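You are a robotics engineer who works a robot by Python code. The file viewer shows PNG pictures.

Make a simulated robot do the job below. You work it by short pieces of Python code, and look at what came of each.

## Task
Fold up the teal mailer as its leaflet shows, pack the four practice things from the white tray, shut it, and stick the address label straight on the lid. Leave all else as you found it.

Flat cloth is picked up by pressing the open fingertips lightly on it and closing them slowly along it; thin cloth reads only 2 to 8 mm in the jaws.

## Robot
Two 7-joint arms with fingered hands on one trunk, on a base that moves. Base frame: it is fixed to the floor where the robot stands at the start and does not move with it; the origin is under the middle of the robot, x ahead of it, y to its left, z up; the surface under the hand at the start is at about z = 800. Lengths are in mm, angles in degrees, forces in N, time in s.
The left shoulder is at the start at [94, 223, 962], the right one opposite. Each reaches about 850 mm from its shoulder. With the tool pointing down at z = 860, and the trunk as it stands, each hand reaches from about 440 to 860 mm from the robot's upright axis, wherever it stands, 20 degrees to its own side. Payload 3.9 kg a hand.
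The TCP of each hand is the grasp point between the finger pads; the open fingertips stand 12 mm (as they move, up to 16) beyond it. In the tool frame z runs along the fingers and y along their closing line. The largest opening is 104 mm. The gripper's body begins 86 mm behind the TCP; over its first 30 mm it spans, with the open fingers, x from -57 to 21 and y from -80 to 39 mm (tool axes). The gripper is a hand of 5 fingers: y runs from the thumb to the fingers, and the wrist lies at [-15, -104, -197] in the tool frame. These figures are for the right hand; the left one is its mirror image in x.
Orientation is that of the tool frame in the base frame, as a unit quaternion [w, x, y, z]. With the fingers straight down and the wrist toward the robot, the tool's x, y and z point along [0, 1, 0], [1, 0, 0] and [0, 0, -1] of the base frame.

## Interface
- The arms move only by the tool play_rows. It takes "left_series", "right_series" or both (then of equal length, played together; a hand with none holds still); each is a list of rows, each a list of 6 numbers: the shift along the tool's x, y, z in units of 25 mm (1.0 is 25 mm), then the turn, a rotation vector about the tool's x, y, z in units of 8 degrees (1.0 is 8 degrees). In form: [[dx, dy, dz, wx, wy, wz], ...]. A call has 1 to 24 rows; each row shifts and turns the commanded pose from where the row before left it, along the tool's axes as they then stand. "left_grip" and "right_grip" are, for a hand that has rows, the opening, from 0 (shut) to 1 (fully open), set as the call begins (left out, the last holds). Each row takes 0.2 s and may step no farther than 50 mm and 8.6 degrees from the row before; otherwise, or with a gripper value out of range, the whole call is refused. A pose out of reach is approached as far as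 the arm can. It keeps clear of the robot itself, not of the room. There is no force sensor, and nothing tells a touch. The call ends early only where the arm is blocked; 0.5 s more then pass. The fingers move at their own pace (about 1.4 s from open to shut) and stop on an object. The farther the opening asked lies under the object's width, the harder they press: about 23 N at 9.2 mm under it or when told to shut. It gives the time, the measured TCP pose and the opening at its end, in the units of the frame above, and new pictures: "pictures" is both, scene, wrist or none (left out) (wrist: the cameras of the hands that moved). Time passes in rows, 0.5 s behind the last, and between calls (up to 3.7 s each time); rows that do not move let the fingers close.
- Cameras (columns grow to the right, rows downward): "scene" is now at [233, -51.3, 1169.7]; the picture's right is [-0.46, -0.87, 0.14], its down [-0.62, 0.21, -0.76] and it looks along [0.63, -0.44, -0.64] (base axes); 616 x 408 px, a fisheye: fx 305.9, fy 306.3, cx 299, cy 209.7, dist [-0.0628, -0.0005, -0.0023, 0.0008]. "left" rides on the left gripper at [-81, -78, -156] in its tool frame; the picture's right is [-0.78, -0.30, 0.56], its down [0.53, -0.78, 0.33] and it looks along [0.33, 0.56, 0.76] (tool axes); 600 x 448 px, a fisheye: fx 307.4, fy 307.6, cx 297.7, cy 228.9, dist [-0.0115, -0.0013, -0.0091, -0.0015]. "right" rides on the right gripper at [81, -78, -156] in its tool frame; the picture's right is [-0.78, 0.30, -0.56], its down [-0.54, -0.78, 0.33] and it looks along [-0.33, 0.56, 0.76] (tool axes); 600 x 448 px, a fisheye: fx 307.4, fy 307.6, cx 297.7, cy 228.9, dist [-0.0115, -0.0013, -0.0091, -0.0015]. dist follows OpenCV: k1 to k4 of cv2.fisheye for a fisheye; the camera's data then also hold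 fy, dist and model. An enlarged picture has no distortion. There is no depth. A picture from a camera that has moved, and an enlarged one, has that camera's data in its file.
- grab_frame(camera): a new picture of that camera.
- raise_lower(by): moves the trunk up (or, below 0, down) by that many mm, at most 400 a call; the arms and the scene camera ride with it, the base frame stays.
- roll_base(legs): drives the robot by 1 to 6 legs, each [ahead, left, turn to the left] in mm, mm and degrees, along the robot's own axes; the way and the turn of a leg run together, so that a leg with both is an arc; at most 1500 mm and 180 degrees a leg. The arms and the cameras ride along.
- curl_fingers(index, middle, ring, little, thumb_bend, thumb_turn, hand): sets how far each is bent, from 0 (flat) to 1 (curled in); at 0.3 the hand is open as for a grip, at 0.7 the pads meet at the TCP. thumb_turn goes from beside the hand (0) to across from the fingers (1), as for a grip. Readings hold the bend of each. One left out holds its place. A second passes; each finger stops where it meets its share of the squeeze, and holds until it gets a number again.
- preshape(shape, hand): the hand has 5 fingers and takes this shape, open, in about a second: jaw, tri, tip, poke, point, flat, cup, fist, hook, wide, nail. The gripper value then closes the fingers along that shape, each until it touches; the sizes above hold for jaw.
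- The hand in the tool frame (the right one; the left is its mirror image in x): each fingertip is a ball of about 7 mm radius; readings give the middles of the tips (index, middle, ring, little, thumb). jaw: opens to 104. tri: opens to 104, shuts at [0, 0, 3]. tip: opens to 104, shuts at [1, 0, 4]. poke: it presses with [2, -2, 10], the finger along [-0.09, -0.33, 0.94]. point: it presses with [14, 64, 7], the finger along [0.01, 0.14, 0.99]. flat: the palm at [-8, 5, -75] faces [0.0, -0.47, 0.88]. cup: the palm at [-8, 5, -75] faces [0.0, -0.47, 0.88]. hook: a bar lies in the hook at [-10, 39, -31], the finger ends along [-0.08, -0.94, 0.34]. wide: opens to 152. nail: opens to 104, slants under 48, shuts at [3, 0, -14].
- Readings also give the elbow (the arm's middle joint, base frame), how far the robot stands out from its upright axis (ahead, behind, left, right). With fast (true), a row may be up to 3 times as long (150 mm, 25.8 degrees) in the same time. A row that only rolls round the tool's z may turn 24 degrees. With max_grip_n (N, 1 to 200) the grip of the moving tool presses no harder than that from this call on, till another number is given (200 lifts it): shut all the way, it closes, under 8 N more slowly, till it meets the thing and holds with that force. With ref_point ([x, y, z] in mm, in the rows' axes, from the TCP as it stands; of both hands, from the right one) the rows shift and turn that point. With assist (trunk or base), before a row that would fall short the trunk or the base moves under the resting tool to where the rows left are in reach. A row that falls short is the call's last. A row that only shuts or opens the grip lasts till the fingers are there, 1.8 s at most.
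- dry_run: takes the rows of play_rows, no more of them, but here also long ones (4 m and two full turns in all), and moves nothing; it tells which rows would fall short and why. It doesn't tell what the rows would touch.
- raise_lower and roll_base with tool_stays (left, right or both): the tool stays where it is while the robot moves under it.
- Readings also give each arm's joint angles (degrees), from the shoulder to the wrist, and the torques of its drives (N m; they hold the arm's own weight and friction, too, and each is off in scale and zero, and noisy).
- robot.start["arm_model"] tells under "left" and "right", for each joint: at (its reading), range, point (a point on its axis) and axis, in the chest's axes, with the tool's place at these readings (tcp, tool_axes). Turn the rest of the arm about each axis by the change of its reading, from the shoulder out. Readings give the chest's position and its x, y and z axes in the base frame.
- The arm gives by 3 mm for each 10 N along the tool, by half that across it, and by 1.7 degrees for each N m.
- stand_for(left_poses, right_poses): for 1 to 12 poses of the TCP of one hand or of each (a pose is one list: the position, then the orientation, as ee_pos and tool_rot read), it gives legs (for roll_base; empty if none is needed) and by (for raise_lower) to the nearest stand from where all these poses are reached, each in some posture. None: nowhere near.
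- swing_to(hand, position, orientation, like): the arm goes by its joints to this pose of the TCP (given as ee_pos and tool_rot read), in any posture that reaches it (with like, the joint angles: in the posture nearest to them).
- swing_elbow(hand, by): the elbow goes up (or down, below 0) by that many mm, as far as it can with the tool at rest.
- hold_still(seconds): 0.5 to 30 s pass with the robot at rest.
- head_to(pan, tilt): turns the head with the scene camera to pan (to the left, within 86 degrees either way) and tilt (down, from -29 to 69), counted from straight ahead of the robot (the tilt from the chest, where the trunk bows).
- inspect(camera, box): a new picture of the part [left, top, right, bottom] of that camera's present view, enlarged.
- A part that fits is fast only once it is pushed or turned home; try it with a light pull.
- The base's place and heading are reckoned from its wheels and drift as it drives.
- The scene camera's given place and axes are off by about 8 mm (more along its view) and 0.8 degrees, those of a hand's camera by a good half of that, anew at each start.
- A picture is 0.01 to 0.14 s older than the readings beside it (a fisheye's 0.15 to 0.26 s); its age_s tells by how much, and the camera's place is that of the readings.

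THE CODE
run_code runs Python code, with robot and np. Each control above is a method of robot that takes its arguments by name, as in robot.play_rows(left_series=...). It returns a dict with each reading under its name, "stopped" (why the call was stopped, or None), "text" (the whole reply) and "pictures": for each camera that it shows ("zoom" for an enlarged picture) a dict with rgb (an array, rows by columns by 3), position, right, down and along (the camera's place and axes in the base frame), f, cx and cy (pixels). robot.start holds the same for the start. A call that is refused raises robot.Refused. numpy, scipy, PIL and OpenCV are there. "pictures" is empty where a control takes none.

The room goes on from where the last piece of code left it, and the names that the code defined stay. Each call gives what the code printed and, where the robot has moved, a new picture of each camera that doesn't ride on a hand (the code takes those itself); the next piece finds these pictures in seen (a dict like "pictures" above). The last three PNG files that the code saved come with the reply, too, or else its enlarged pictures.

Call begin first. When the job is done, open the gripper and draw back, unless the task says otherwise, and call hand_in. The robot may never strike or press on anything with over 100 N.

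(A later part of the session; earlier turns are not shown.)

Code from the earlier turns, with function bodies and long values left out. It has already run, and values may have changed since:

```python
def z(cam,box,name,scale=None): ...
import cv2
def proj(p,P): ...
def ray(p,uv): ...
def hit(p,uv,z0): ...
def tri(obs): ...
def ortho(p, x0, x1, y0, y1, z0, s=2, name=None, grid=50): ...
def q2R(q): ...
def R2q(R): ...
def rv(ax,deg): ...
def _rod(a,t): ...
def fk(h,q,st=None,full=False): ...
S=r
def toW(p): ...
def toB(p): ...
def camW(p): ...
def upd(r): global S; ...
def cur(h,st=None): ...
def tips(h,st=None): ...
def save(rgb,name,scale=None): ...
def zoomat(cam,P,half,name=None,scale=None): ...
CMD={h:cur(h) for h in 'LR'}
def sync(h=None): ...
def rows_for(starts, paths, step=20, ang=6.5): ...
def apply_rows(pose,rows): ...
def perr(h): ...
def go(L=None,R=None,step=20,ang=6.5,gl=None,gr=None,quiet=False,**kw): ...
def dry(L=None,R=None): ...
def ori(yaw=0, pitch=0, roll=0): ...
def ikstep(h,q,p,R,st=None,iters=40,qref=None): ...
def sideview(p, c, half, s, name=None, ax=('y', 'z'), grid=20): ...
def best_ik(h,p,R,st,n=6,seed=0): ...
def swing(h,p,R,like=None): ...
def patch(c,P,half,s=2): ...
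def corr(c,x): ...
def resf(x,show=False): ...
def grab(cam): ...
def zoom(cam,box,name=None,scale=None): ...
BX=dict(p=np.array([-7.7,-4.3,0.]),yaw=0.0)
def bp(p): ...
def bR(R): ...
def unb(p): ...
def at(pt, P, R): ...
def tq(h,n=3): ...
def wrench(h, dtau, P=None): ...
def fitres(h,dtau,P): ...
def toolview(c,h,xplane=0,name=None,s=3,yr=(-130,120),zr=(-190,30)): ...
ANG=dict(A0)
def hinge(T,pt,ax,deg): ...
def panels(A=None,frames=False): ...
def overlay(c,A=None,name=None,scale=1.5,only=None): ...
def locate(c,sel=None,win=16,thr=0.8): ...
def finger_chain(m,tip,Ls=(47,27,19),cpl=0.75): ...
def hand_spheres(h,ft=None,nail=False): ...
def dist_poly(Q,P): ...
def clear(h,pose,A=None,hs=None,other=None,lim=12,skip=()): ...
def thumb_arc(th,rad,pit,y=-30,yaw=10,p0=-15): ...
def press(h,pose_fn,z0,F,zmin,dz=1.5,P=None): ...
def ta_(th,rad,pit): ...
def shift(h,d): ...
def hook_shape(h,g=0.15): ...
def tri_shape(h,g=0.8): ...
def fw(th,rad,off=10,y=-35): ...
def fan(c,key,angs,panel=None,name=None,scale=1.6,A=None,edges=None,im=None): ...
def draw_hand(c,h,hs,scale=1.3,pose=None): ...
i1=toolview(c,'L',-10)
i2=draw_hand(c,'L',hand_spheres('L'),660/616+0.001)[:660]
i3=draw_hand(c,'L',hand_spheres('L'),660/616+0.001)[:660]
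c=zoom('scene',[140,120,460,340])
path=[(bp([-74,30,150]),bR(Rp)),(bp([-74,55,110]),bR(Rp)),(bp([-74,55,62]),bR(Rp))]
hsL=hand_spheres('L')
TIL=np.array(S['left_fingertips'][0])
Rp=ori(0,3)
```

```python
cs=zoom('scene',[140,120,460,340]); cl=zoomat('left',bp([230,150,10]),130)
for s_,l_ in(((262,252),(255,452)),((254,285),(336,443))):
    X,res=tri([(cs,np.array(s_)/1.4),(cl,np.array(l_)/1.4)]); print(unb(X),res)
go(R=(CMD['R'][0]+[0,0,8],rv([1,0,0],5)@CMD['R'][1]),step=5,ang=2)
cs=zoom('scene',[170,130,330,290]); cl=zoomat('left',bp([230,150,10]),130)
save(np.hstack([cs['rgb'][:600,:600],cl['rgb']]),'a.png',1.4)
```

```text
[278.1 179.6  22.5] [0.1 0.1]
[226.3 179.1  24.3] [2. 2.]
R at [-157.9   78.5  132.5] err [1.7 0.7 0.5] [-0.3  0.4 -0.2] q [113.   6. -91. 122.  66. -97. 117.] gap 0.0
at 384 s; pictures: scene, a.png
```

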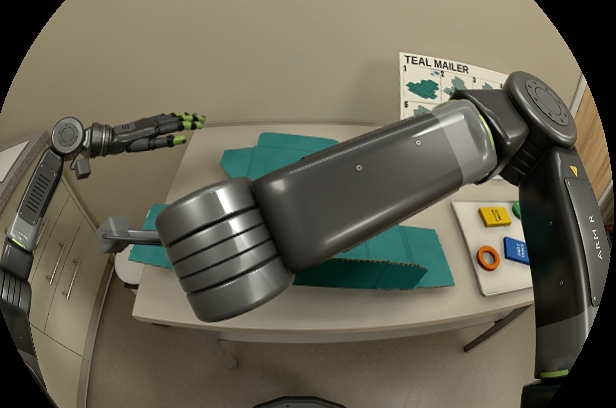

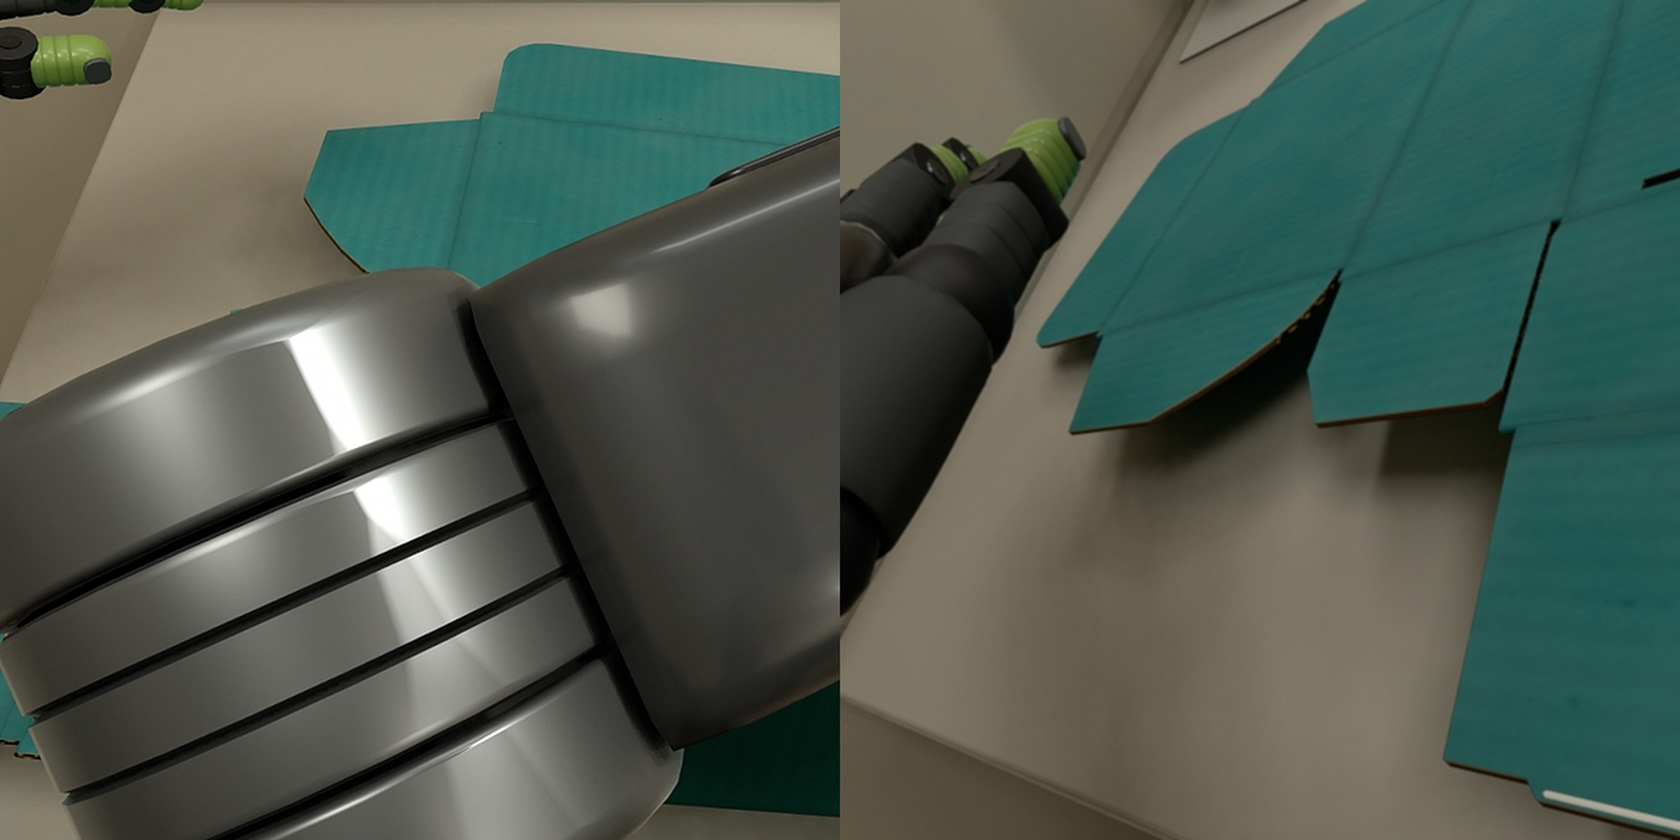

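```python
for s_,l_ in(((328,131),(231,432)),((304,199),(311,420))):
    X,res=tri([(cs,np.array(s_)/1.4),(cl,np.array(l_)/1.4)]); print(unb(X),res)
d=ray(cl,np.array([606,762])/1.4); o=cl['position']; print('side corner',[unb(o+d*(zz-o[2])/d[2]) for zz in (50,60,70,80,90)])
P,rad,nm=hsL
for yaw,pit in((-55,24),(-62,20),(-68,20),(-62,15),(-72,20)):
    po=at(TIL,[240,150,13],ori(yaw,pit)); Q=np.array([unb(q) for q in P@po[1].T+po[0]])
    print(yaw,pit,'cam',Q[nm=='cam'][0],'wrist',Q[nm=='wrist'][0],'minz',(Q[:,2]-rad).min().round(1),dry(L=po).split('\n')[0][:150])
```

```text
[281.6 179.   39.4] [0.5 0.5]
[227.6 180.   44.5] [0.3 0.3]
side corner [array([ 91.9, 281.5,  50. ]), array([ 87.6, 283.8,  60. ]), array([ 83.3, 286.2,  70. ]), array([ 78.9, 288.5,  80. ]), array([ 74.6, 290.9,  90. ])]
-55 24 cam [ 50.2 290.5  68.9] wrist [116.5 371.9  89. ] minz 5.1 every row is in reach
-62 20 cam [ 70.8 308.7  84.4] wrist [147.2 380.1 106.4] minz 4.3 every row is in reach
-68 20 cam [ 88.3 325.5  84.4] wrist [171.8 388.6 106.4] minz 4.3 every row is in reach
-62 15 cam [ 74.1 302.5 103.3] wrist [151.5 372.1 127.6] minz 3.4 every row is in reach
-72 20 cam [100.9 335.7  84.4] wrist [188.6 392.7 106.4] minz 4.3 every row is in reach
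at 384 s; pictures: scene
```

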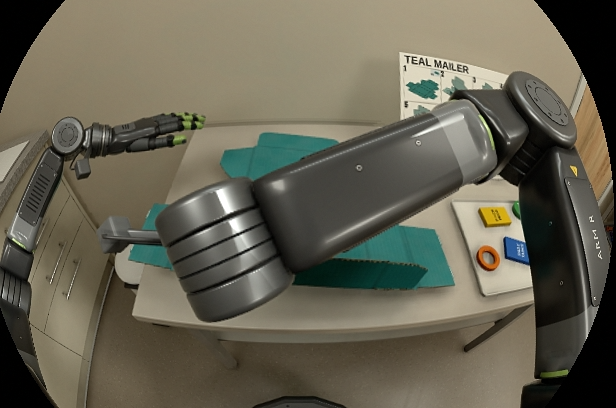

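```python
RF=ori(-72,20)
go(L=[at(TIL,[225,215,70],RF),at(TIL,[225,212,16],RF)])
go(L=at(TIL,[243,150,15],RF),step=8); print(np.array([unb(t) for t in tips('L')]))
i1=zoomat('left',bp([230,150,10]),130)['rgb']
go(R=[(bp([-73,80,110]),bR(Rp)),(bp([-75,80,65]),bR(Rp))],step=8,ang=2)
go(R=[CMD['R']]*4,gr=0.5,max_grip_n=200)
go(R=[shift('R',[0,0,70]),(bp([-20,-120,170]),ori(60,0))])
c=zoom('scene',[140,120,460,340]); locate(c,sel=lambda P:P[0]<100 and P[0]>-50)
save(np.hstack([cv2.resize(i1,(924,924)),overlay(c)]),'a.png')
```

```text
L at [123.9 295.5 -42.1] err [ 1.5  4.3 -2. ] [-0.1  0.   0.2] q [ 77.  26. -42.  13. 107. -83. -98.] gap 96.1
L at [142.  232.7 -43.2] err [ 1.5  3.5 -2.1] [0.1 0.1 0.3] q [ 75.  23. -43.  21. 106. -77. -91.] gap 96.1
[[245.  153.5  12.8]
 [270.3 150.1  11.3]
 [287.  166.2  12.1]
 [299.3 196.7  16.2]
 [202.4 186.9  19.5]]
R at [-160.2   77.1   63.9] err [ 2.5 -0.7 -1.1] [-0.1  0.  -0.1] q [ 108.    1. -100.  120.   60.  -97.  120.] gap 0.0
R at [-160.1   76.9   63.8] err [ 2.5 -0.9 -1.2] [-0.2  0.1 -0.1] q [ 108.    1. -100.  120.   60.  -97.  120.] gap 50.8
R at [-105.7 -121.1  170.6] err [1.7 1.1 0.6] [-0.1  0.1 -0. ] q [108.  56. -83. 121.  99. -64.   7.] gap 50.8
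box [-83.  -10.5   0. ] n 3 res 0.3
at 398 s; pictures: scene, a.png
```

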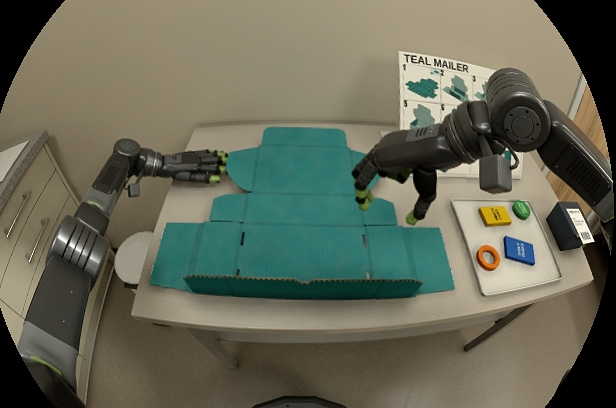

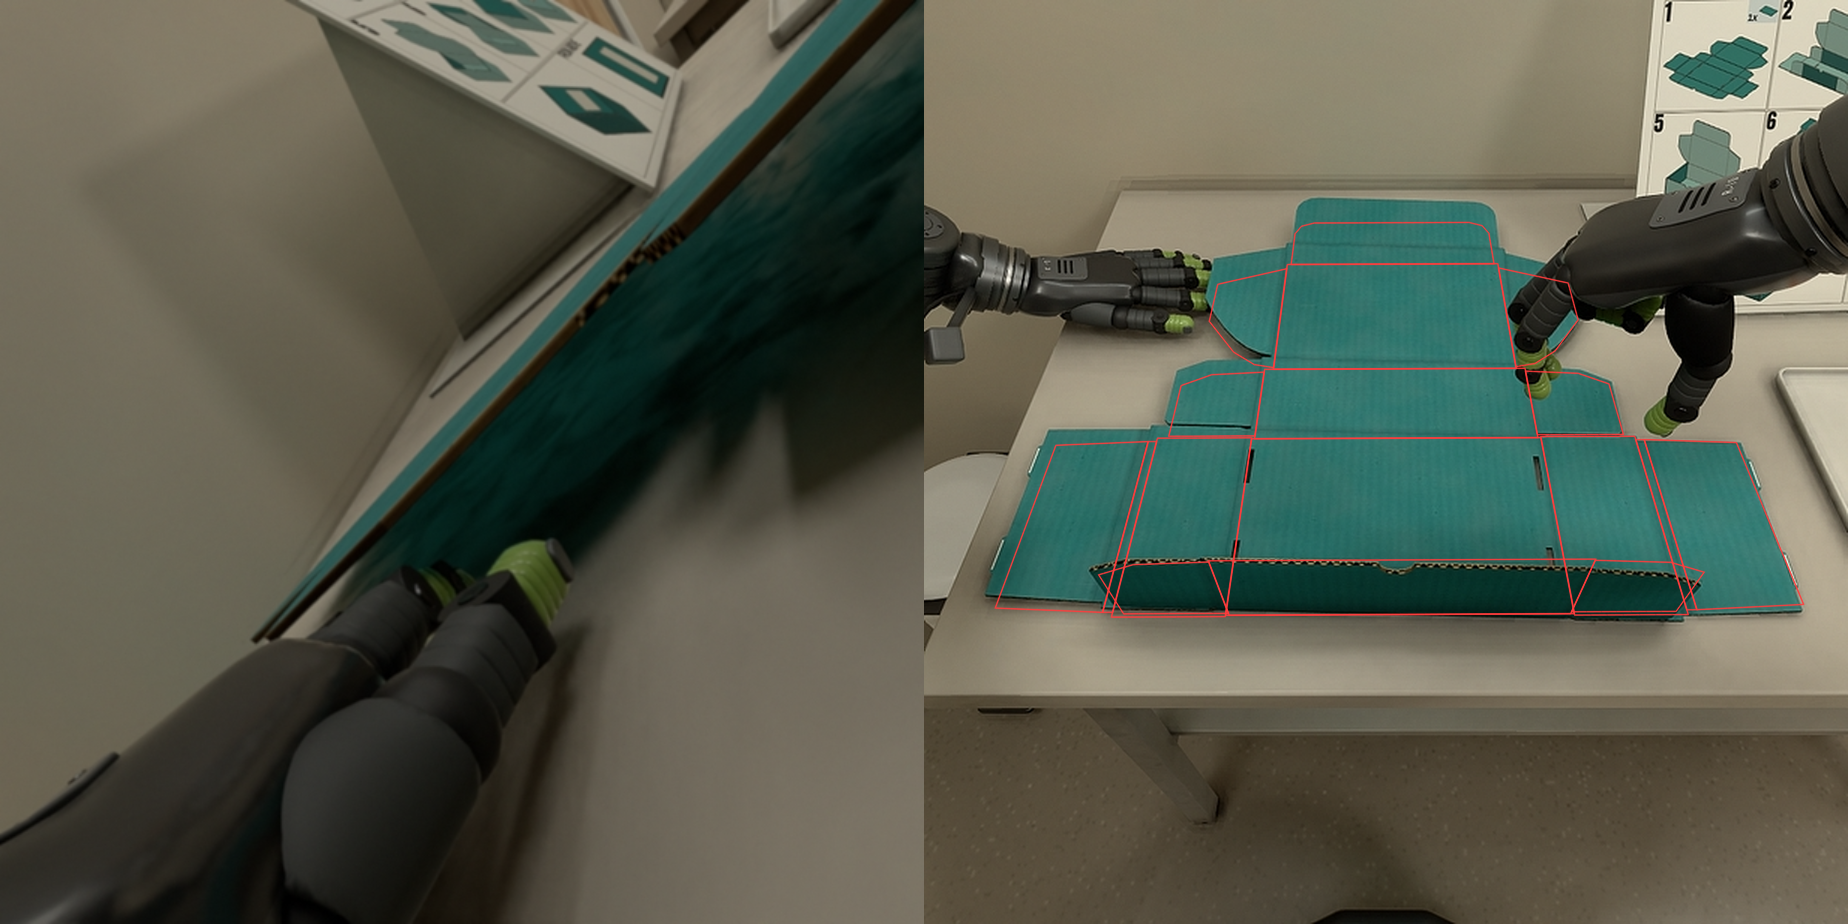

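```python
go(R=[CMD['R']]*3,gr=0.8,quiet=True)
RH=ori(85)
hsR=hand_spheres('R')
print(clear('R',at([0,0,3],[-15,0,10],RH),dict(B=95,lid=22)))
go(R=[at([0,0,3],[-15,0,110],RH),at([0,0,3],[-15,0,40],RH)])
zr,tr0=press('R',lambda z_:at([0,0,3],[-15,0,z_],RH),22,15,-2,dz=2)
c=zoom('scene',[140,120,460,340]); locate(c,sel=lambda P:P[0]<100 and P[0]>-75)
save(np.hstack([cv2.resize(grab('left')['rgb'],(1237,924))[:,200:1100],overlay(c,dict(B=5,lid=3))]),'a.png')
```

```text
[(-42, 'wrist', 'lid'), (-42, 'wrist', 'tuck'), (-38, 'wrist', 'dR'), (-16, 'flange', 'lid'), (-6, 'flange', 'tuck'), (-5, 'flange', 'dR'), (-1, 'index3', 'base'), (-1, 'middle3', 'base'), (-1, 'thumb3', 'base'), (2, 'middle3', 'table'), (6, 'palm', 'lid')]
R at [-96.6 -11.7  42.1] err [ 1.3 -1.2 -0.9] [-0.   0.1  0. ] q [ 93.  36. -89. 109.  95. -53. -16.] gap 86.2
R pressed at -2 F [-0.4  1.7 18.6] tips [[-16.4, 51.9, 10.6], [-0.5, 48.5, 12.4], [-16.2, -46.6, 11.1]]
box [-84.8 -10.4  -1.2] n 7 res 0.37
at 413 s; pictures: scene, a.png
```

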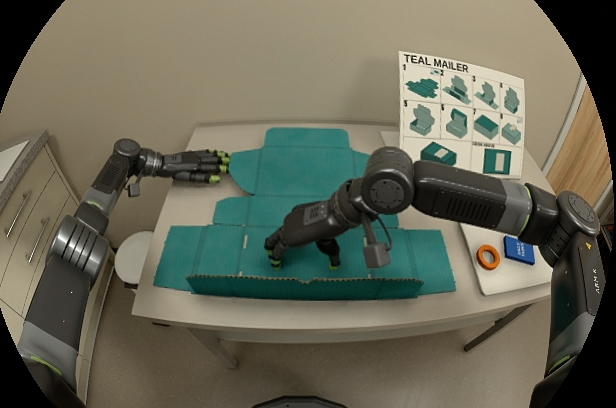

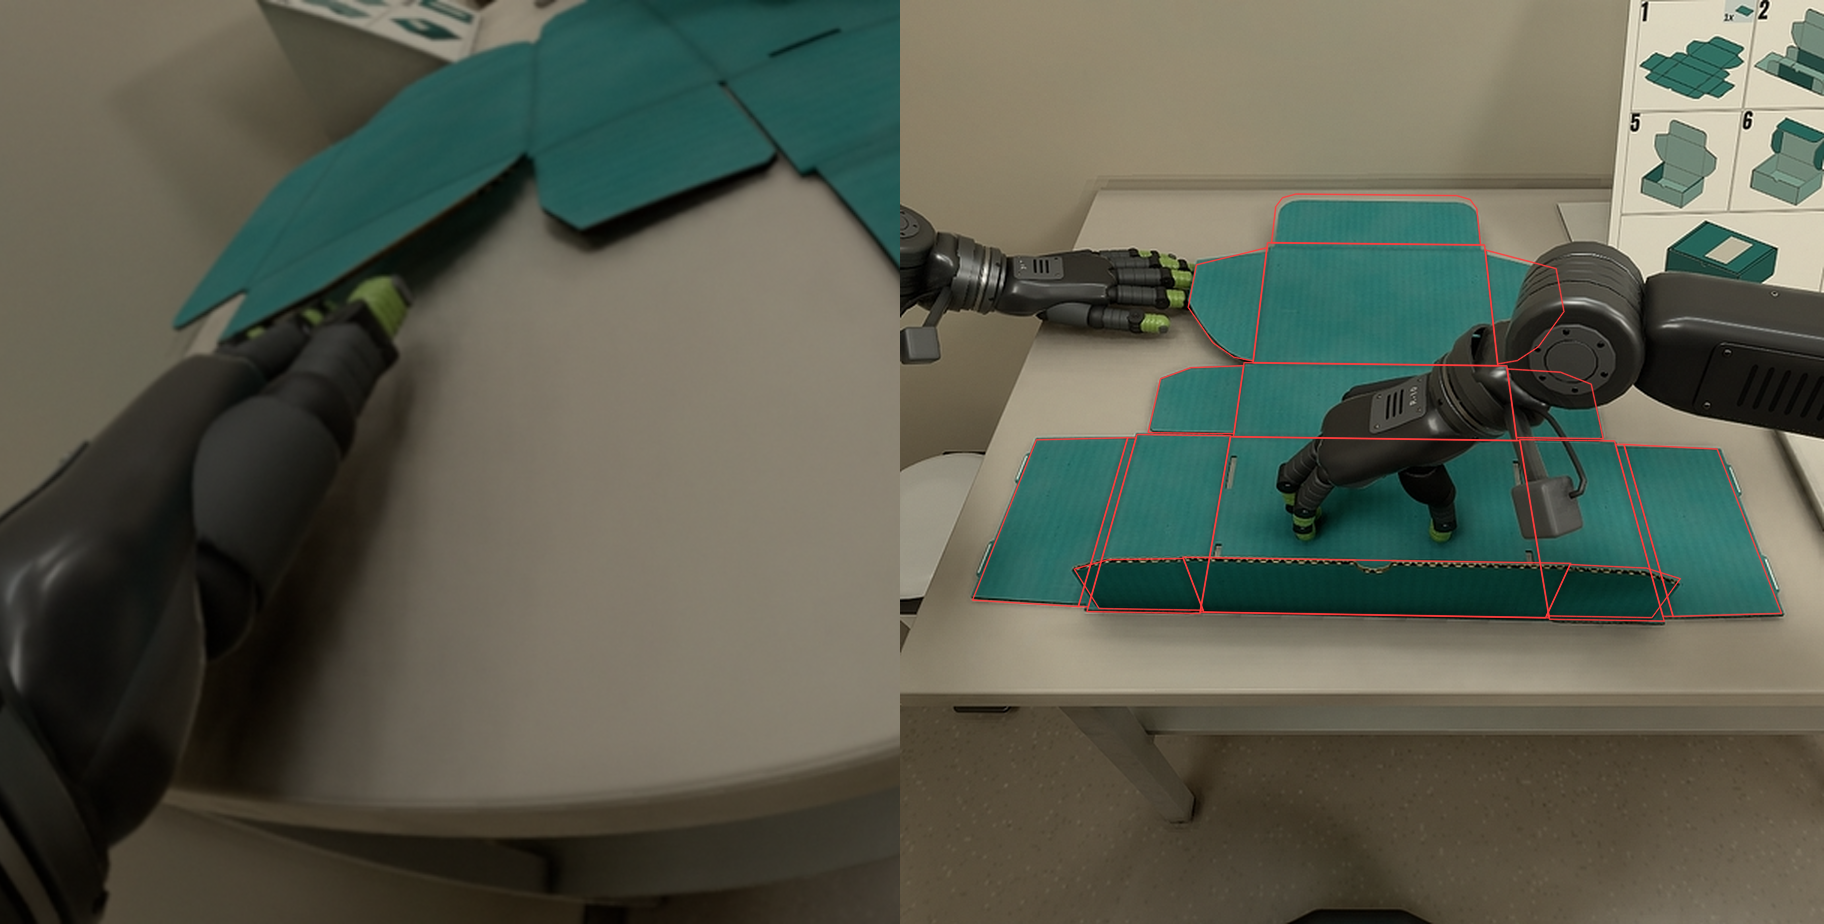

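```python
def minclear(h,pose,As,hs,ignore=(),names=None):
    P,rad,nm=hs; Q=(P@pose[1].T+pose[0]-BX['p'])@rv([0,0,1],BX['yaw']); best=(1e9,None,None)
    for A in As:
        for n,poly in (A if 'base' in A else panels(A)).items():
            if n in ignore or (names and n not in names): continue
            d=dist_poly(Q,poly)-rad-1.5; i=d.argmin()
            if d[i]<best[0]: best=(round(float(d[i]),1),str(nm[i]),n)
    return best
PA=[panels(dict(B=100,lid=22))]
res=[]
for yaw in (50,65,80,95):
    for lean in (10,20,30,40):
        for x in (-20,0,15,30,45):
            R_=rv(rv([0,0,1],yaw)@[1,0,0],lean)@ori(yaw)
            if (R_@[0,0,-1])[0]>0: R_=rv(rv([0,0,1],yaw)@[1,0,0],-lean)@ori(yaw)
            po=at([9,0,3],[x,0,10],R_); m=minclear('R',po,PA,hsR,ignore=('base',))
            res.append((m,yaw,lean,x))
res.sort(key=lambda t:-t[0][0]); print(*res[:8],sep='\n')
```

```text
((16.0, 'palm', 'F'), 95, 40, 15)
((13.5, 'thumb1', 'F'), 80, 30, 0)
((10.3, 'thumb1', 'F'), 80, 40, 15)
((10.0, 'little1', 'lid'), 80, 40, 30)
((9.1, 'thumb1', 'F'), 65, 30, 0)
((7.9, 'middle2', 'B'), 50, 40, 15)
((7.9, 'wrist', 'lid'), 95, 40, 30)
((7.7, 'wrist', 'tuck'), 80, 30, 15)
at 413 s; pictures: none, as the robot has not moved
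```

```python
def lean_ori(yaw,lean,pitch=0):
    # lean about the hand's forward axis, >0 takes the wrist towards the index side
    sgn=1 if yaw>0 else -1
    return rv(rv([0,0,1],yaw)@[1,0,0],-sgn*lean)@ori(yaw,pitch)
print(lean_ori(85,20)@[0,0,-1],lean_ori(-85,20)@[0,0,-1])
PA=[panels(dict(B=88,lid=22))]; res=[]
for yaw in (50,65,80,95):
    for lean in (0,8,15):
        for x in (-40,-30,-20,-10):
            po=at([0,0,3],[x,0,10],lean_ori(yaw,lean)); m=minclear('R',po,PA,hsR,ignore=('base',)); res.append((m,yaw,lean,x))
res.sort(key=lambda t:-t[0][0]); print(*res[:10],sep='\n')
def dust_pose(B,yaw,pit,xc=243,yc=152,load=None,off=9.5,rest=0):
    ld=min(1,max(0,(B-rest)/40)) if load is None else load
    A=dict(B=B,lid=21*ld,dL=17*ld+2); T=panels(A,True)['dL']
    P=(T@[xc,yc,1.5-off,1])[:3]
    return at(TIL,P,ori(yaw,pit)),A
for B,yaw,pit in((8,-72,20),(15,-72,20),(30,-75,20),(45,-80,20),(60,-85,20),(75,-85,20),(88,-85,20)):
    po,A=dust_pose(B,yaw,pit); print(B,unb(po[0]+po[1]@TIL),clear('L',po,A,hsL,lim=10))
```

```text
[-0.3  0.   0.9] [-0.3 -0.   0.9]
((19.3, 'thumb1', 'F'), 65, 8, -10)
((19.0, 'thumb1', 'F'), 80, 15, -10)
((18.9, 'thumb1', 'F'), 80, 8, -20)
((17.1, 'thumb1', 'F'), 65, 0, -20)
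((16.6, 'thumb1', 'F'), 50, 0, -10)
((15.7, 'wrist', 'tuck'), 80, 8, -10)
((15.3, 'wrist', 'tuck'), 65, 0, -10)
((14.6, 'palm', 'F'), 95, 15, -20)
((14.1, 'wrist', 'tuck'), 95, 15, -10)
((11.1, 'thumb1', 'F'), 65, 15, -10)
8 [241.4 152.7  25.5] [(-8, 'index3', 'dL'), (-5, 'index2', 'dL'), (-3, 'middle2', 'dL'), (-2, 'ring2', 'dL'), (0, 'ring3', 'dL'), (1, 'middle3', 'dL'), (3, 'middle1', 'dL'), (8, 'thumb3', 'dL'), (10, 'index1', 'dL')]
15 [234.8 152.9  52.7] [(-8, 'index3', 'dL'), (-6, 'index2', 'dL'), (1, 'middle2', 'dL'), (5, 'middle1', 'dL'), (5, 'ring2', 'dL'), (6, 'middle3', 'dL'), (7, 'ring3', 'dL'), (9, 'index1', 'dL'), (9, 'thumb3', 'dL')]
30 [205.1 153.  104.3] [(-9, 'index2', 'dL'), (-8, 'index3', 'dL'), (6, 'index1', 'dL')]
45 [164.1 152.8 138.6] [(-2, 'index2', 'dL'), (-2, 'index3', 'dL'), (5, 'index1', 'dL')]
60 [125.6 152.8 156.5] [(1, 'index3', 'dL'), (2, 'index2', 'dL'), (9, 'index1', 'dL')]
75 [ 83.9 152.8 163.8] [(1, 'index3', 'dL'), (6, 'index2', 'dL')]
88 [ 47.2 152.8 161.2] [(1, 'index3', 'dL'), (9, 'index2', 'dL')]
at 413 s; pictures: none, as the robot has not moved
```

```python
RH=lean_ori(65,4)
go(L=at(TIL,[243,148,16],RF),step=5,quiet=True)
go(R=[at([0,0,3],[-15,0,30],ori(85)),at([0,0,3],[-14,10,30],RH)],step=8)
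zr,tr0=press('R',lambda z_:at([0,0,3],[-14,10,z_],RH),18,16,-3,dz=2)
c=zoom('scene',[140,120,460,340]); locate(c,sel=lambda P:P[0]<100 and P[0]>-75)
tl0=tq('L',2)
seq=[(8,-72,22),(15,-72,27),(22,-73,31),(30,-75,33),(38,-77,33),(45,-80,33)]
print(dry(L=[dust_pose(*s)[0] for s in seq]).split('\n')[0])
for s in seq:
    po,A=dust_pose(*s); go(L=po,step=8,quiet=True); print(s,unb(tips('L')[0]),S['left_fingertips'][0],S['left_joint angles'])
c=zoom('scene',[140,100,460,340]); save(np.hstack([cv2.resize(overlay(grab('left'),A,scale=1),(1237,924))[:,200:1100],overlay(c,A)]),'a.png')
```

```text
R at [-97.3  -1.2  32.9] err [ 1.5 -1.2 -0.1] [ 0.  -0.   0.1] q [ 95.  35. -94. 118.  66. -53.  25.] gap 84.0
R pressed at 0 F [-1.5  1.1 16.4] tips [[2.1, 58.3, 10.7], [18.2, 51.4, 11.4], [-32.9, -36.2, 10.9]]
box [-87.4 -13.3  -2. ] n 5 res 0.16
every row is in reach
(8, -72, 22) [240.2 159.3  20.8] [-10.6, 93.8, -22.2] [78.3, 18.9, -43.1, 12.9, 107.3, -79.2, -95.5]
(15, -72, 27) [232.5 159.   46.6] [-10.6, 93.8, -22.2] [73.3, 23.8, -40.0, 26.1, 109.8, -78.2, -89.8]
(22, -73, 31) [221.1 156.7  70. ] [-11.4, 93.2, -20.2] [70.8, 26.1, -37.4, 32.7, 112.1, -79.1, -87.6]
(30, -75, 33) [201.9 157.6 107.1] [-12.3, 98.2, -29.1] [68.3, 29.3, -35.5, 41.5, 113.7, -79.9, -83.0]
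(38, -77, 33) [180.  156.8 122.5] [-11.3, 95.2, -22.8] [66.8, 33.5, -36.9, 50.5, 116.5, -79.7, -78.6]
(45, -80, 33) [160.6 156.4 137.5] [-12.4, 96.3, -25.6] [66.8, 34.8, -36.6, 53.3, 117.2, -82.3, -77.3]
at 434 s; pictures: scene, a.png
```

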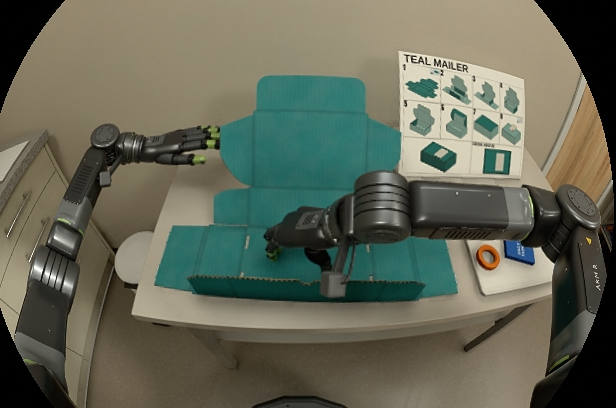

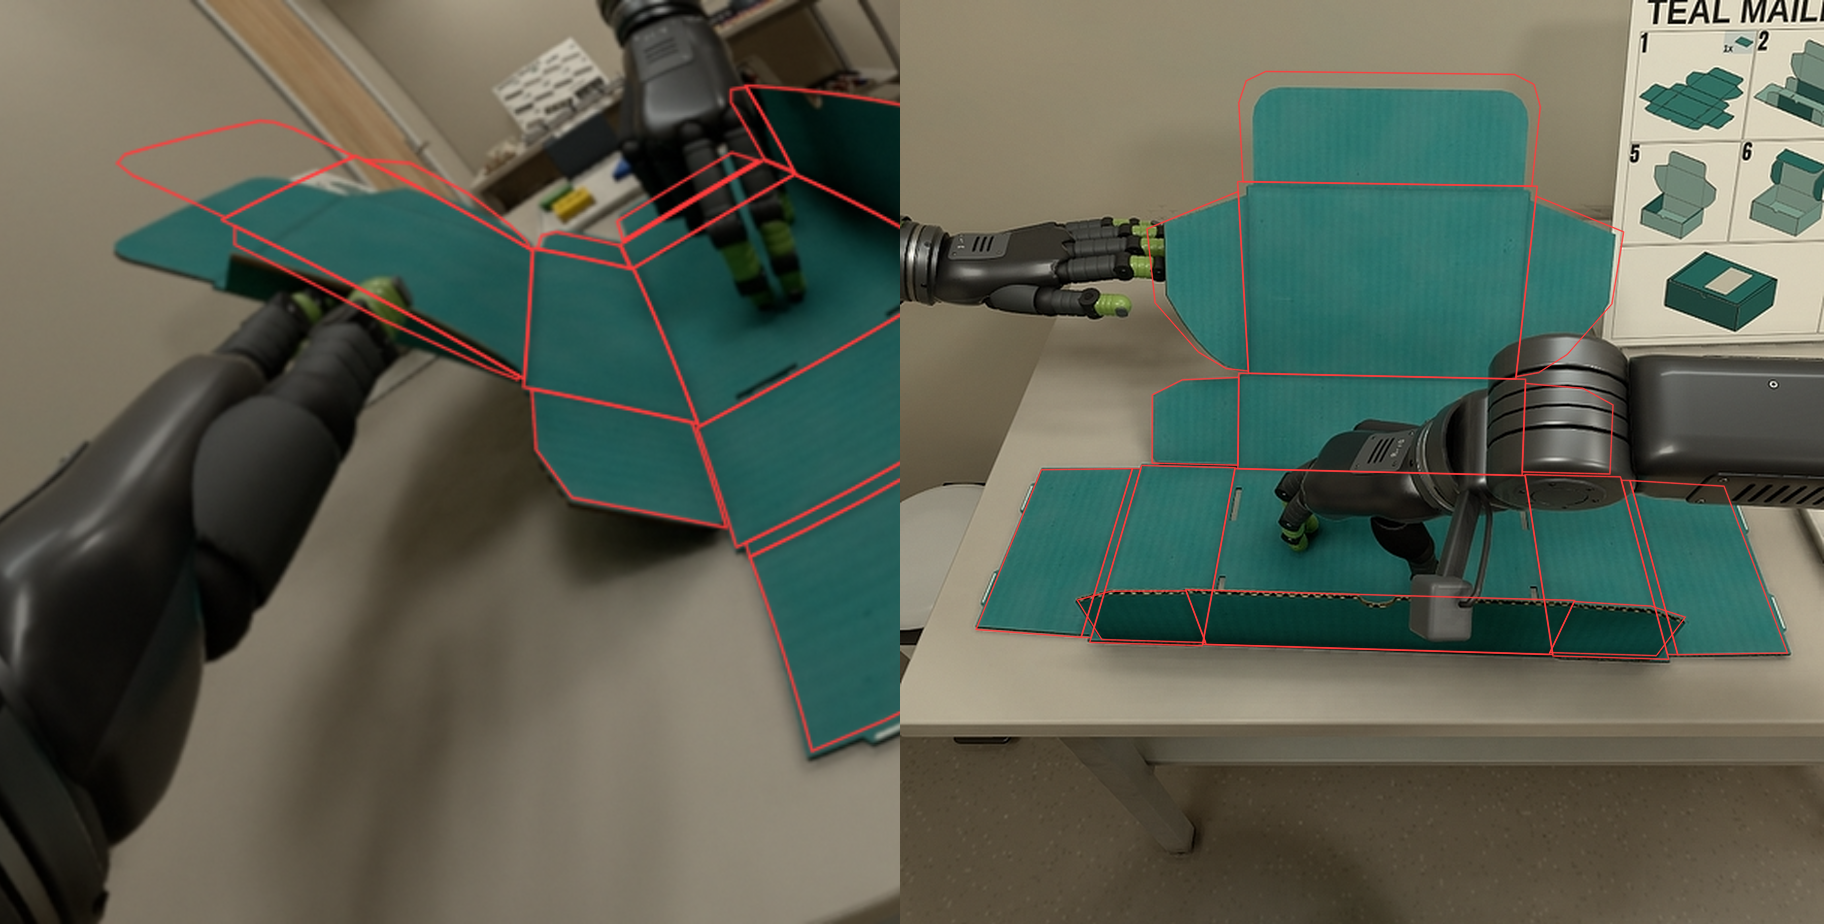

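```python
def masks(c):
    im=c['rgb'].astype(np.float32); r,g,b=im[...,0],im[...,1],im[...,2]
    teal=((g-r)>0.25*g)&(b>0.6*g)&(g>12)
    bg=(r>g)&(g>b)&((r-b)>0.1*r)&(r>70)
    return teal,bg
def silhouette(c,PA,ss=1):
    m=np.zeros(c['rgb'].shape[:2],np.uint8); Rz=rv([0,0,1],BX['yaw'])
    for n,P in PA.items():
        P=P@Rz.T+BX['p']; k=8 if 'dist' in c else 1
        Q=np.vstack([np.linspace(P[i],P[(i+1)%len(P)],k,endpoint=False) for i in range(len(P))])
        if 'dist' not in c and ((Q-c['position'])@c['along']).min()<5: continue
        cv2.fillPoly(m,[np.round(np.clip(proj(c,Q),-2e4,2e4)*16).astype(np.int32)],255,cv2.LINE_AA,4)
    return m.astype(np.float32)/255
def fitA(cams,A,keys,steps=(6,3,1.5,0.7)):
    A={**ANG,**A}; MS=[masks(c) for c in cams]
    def cost():
        PA=panels(A); t=0
        for c,(te,bg) in zip(cams,MS):
            m=silhouette(c,PA); t+=(1-m[te]).sum()+m[bg].sum()
        return t
    def add(k,v):
        if k=='x': BX['p']=BX['p']+[v*0.5,0,0]
        elif k=='y': BX['p']=BX['p']+[0,v*0.5,0]
        elif k=='yaw': BX['yaw']+=v*0.2
        else: A[k]+=v
    moves=[[(k,1)] for k in keys]
    for a_,b_ in(('B','lid'),('lid','tuck'),('SL','TL'),('SR','TR')):
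        if a_ in keys and b_ in keys: moves+=[[(a_,1),(b_,-1)],[(a_,1),(b_,-1.6)]]
    c0=cost()
    for s in steps:
        for it in range(12):
            imp=False
            for mv in moves:
                for sg in(1,-1):
                    for k,w in mv: add(k,sg*s*w)
                    c1=cost()
                    if c1<c0-1e-6: c0=c1; imp=True; break
                    for k,w in mv: add(k,-sg*s*w)
            if not imp: break
    print({k:round(A[k],1) for k in keys if k in A},BX['p'][:2],round(BX['yaw'],2),'cost',round(c0)); return A
cl=grab('left'); A=fitA([c,cl],A,['B','lid','tuck','dL','dR','x','y','yaw'])
save(np.hstack([cv2.resize(overlay(cl,A,scale=1),(1237,924))[:,200:1100],overlay(c,A)]),'a.png')
```

```text
{'B': 39.0, 'lid': 17.7, 'tuck': -3.8, 'dL': 36.2, 'dR': 6.7} [-87.4 -12.5] -2.3 cost 7296
at 434 s; pictures: a.png
```

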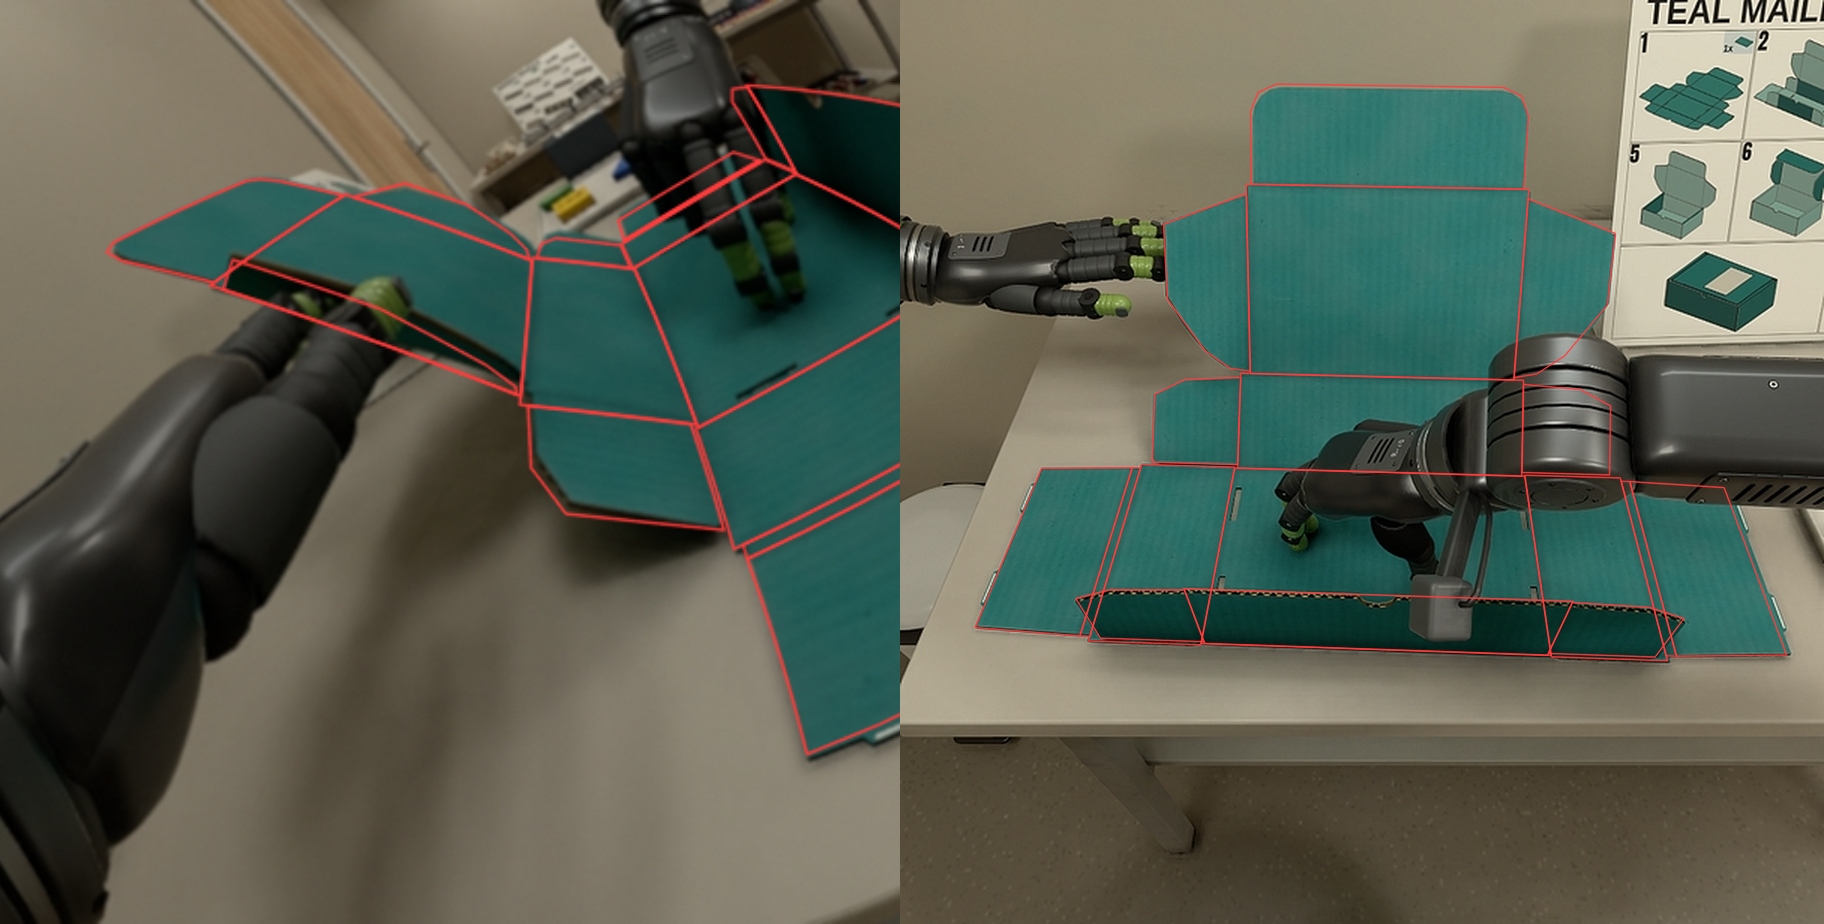

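```python
def dust_pose(B,yaw,pit,xc=243,yc=134,ld=1.0,off=9.5,lid=16,dl=21):
    A=dict(B=B,lid=lid*ld,dL=dl*ld); T=panels(A,True)['dL']
    P=(T@[xc,yc,1.5-off,1])[:3]
    return at(TIL,P,ori(yaw,pit)),A
seq=[(45,-82,33),(52,-85,33),(60,-88,33),(68,-90,33),(76,-90,33),(82,-90,33),(88,-90,33)]
for s in seq:
    po,A=dust_pose(*s); print(s,unb(po[0]+po[1]@TIL),clear('L',po,A,hsL,(hsR,CMD['R']),lim=10),minclear('R',CMD['R'],[A],hsR,ignore=('base','F')))
print(dry(L=[dust_pose(*s)[0] for s in seq]).split('\n')[0])
```

```text
(45, -82, 33) [175.4 135.8 133.2] [(-4, 'thumb3', 'dL'), (0, 'index2', 'dL'), (0, 'index3', 'dL'), (3, 'index1', 'dL')] (48.8, 'index2', 'SL')
(52, -85, 33) [158.6 135.8 144.2] [(-2, 'thumb3', 'dL'), (1, 'index3', 'dL'), (2, 'index2', 'dL'), (7, 'index1', 'dL')] (48.8, 'index2', 'SL')
(60, -88, 33) [137.9 135.8 154.2] [(-1, 'thumb3', 'dL'), (1, 'index3', 'dL'), (4, 'index2', 'dL')] (48.8, 'index2', 'SL')
(68, -90, 33) [116.1 135.8 161.2] [(0, 'thumb3', 'dL'), (1, 'index3', 'dL'), (6, 'index2', 'dL')] (48.8, 'index2', 'SL')
(76, -90, 33) [ 93.5 135.8 165.1] [(0, 'thumb3', 'dL'), (1, 'index3', 'dL'), (7, 'index2', 'dL')] (47.2, 'little1', 'B')
(82, -90, 33) [ 76.3 135.8 165.9] [(0, 'thumb3', 'dL'), (1, 'index3', 'dL'), (8, 'index2', 'dL')] (43.2, 'little1', 'B')
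(88, -90, 33) [ 59.1 135.8 164.9] [(0, 'thumb3', 'dL'), (1, 'index3', 'dL'), (9, 'index2', 'dL')] (34.3, 'little1', 'lid')
every row is in reach
at 434 s; pictures: scene
```

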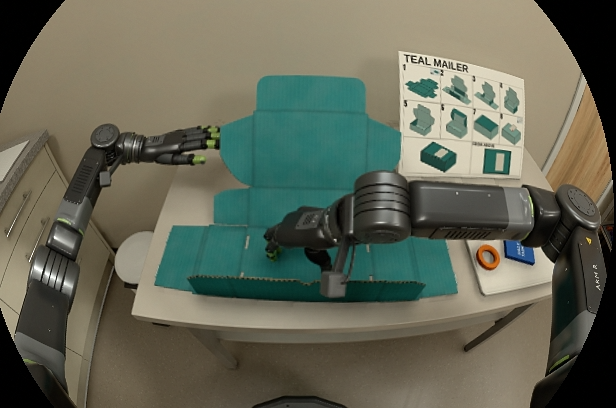

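```python
upd(robot.curl_fingers(thumb_bend=0.1,thumb_turn=0.0,hand='left')); upd(robot.hold_still(seconds=1)); print(S['left_fingertips'],S['left_bend'])
hsL=hand_spheres('L')
seq=[(45,-82,33),(52,-85,33),(60,-88,33),(68,-90,33),(76,-90,33),(84,-90,33),(92,-90,33)]
for s in seq[:1]+seq[-1:]:
    po,A=dust_pose(*s); print(s,clear('L',po,A,hsL,(hsR,CMD['R']),lim=10),minclear('R',CMD['R'],[A],hsR,ignore=('base','F')))
for s in seq[:4]:
    po,A=dust_pose(*s); go(L=po,step=8,quiet=True); print(s,unb(tips('L')[0]),S['left_fingertips'][0])
c=zoom('scene',[140,60,460,340]); cl=grab('left'); A=fitA([c,cl],A,['B','lid','tuck','dL','x','y','yaw'])
save(np.hstack([cv2.resize(overlay(cl,A,scale=1),(1237,924))[:,200:1100],overlay(c,A)]),'a.png')
```

```text
[[-12.4, 96.3, -25.6], [10.8, 106.3, -20.6], [32.8, 96.7, -23.8], [54.1, 74.5, -36.2], [-108.5, -41.0, -87.5]] [0.01, 0.0, 0.0, 0.01, 0.12, 0.0]
(45, -82, 33) [(-1, 'index2', 'dL'), (-1, 'index3', 'dL'), (2, 'index1', 'dL')] (48.8, 'index2', 'SL')
(92, -90, 33) [(0, 'index3', 'dL'), (9, 'index2', 'dL')] (27.3, 'little1', 'lid')
(45, -82, 33) [172.7 140.8 132.2] [-11.4, 95.5, -25.4]
(52, -85, 33) [153.6 140.6 143.7] [-13.1, 96.8, -25.0]
(60, -88, 33) [135.2 140.5 155.2] [-13.5, 96.7, -26.5]
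(68, -90, 33) [112.2 140.5 161.7] [-13.9, 97.3, -25.6]
{'B': 50.7, 'lid': 16.5, 'tuck': -5.8, 'dL': 69.0} [-87.4 -11.8] -2.6 cost 7150
at 441 s; pictures: scene, a.png
```

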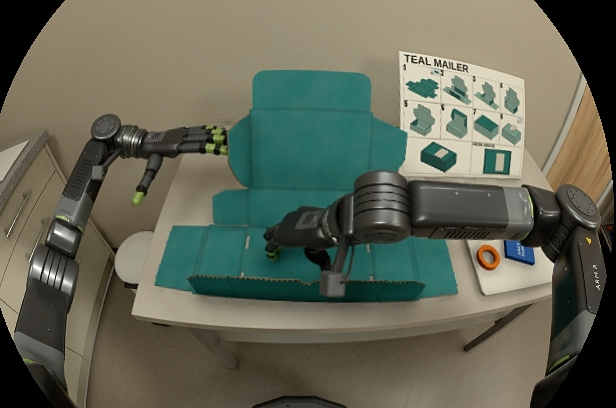

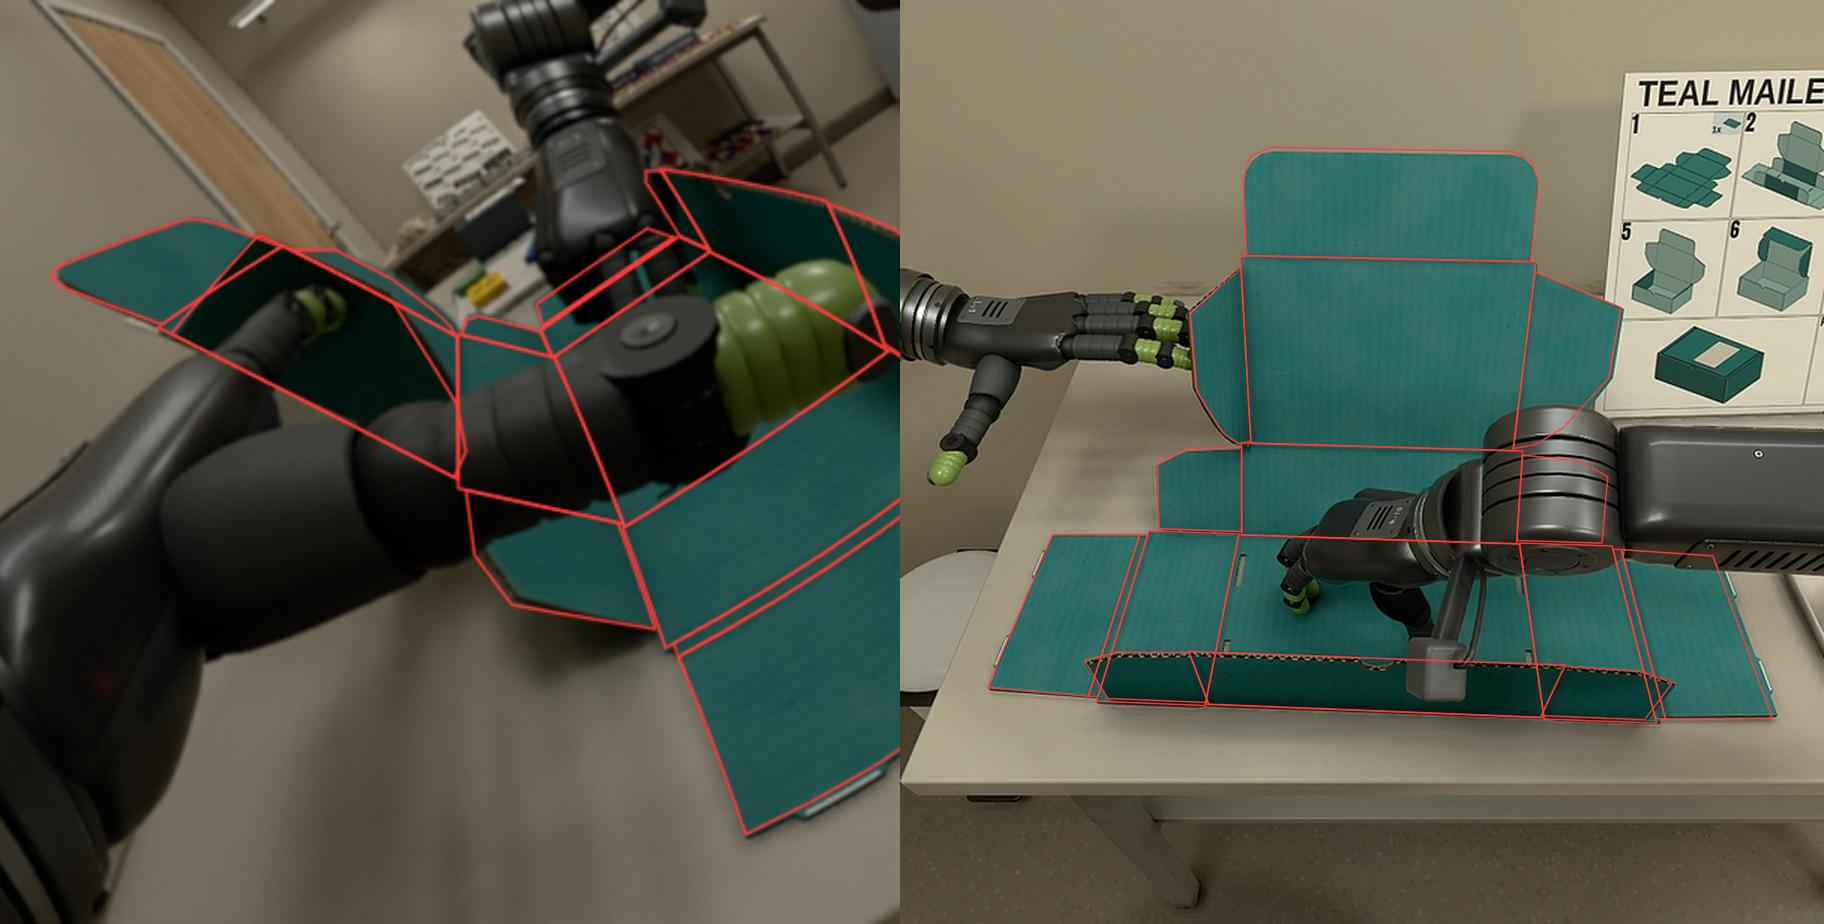

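```python
path=[at(TIL,P,ori(y,p)) for P,y,p in(([140,142,148],-88,33),([175,142,125],-84,33),([205,142,92],-80,31),([228,142,58],-75,27),([238,142,35],-72,23))]
go(L=path,step=8)
c=zoom('scene',[140,100,460,340]); cl=grab('left'); A=fitA([c,cl],dict(B=12,lid=0,dL=35,tuck=-2),['B','lid','tuck','dL'])
save(np.hstack([cv2.resize(overlay(cl,A,scale=1),(1237,924))[:,200:1100],overlay(c,A)]),'a.png')
```

```text
L at [145.6 203.1 -26.7] err [-1.   5.2 -1.4] [-0.  -0.2  0.7] q [ 76.  20. -40.  19. 106. -79. -92.] gap 164.2
{'B': 21.8, 'lid': 5.0, 'tuck': -0.5, 'dL': 44.8} [-87.4 -11.8] -2.6 cost 7717
at 445 s; pictures: scene, a.png
```

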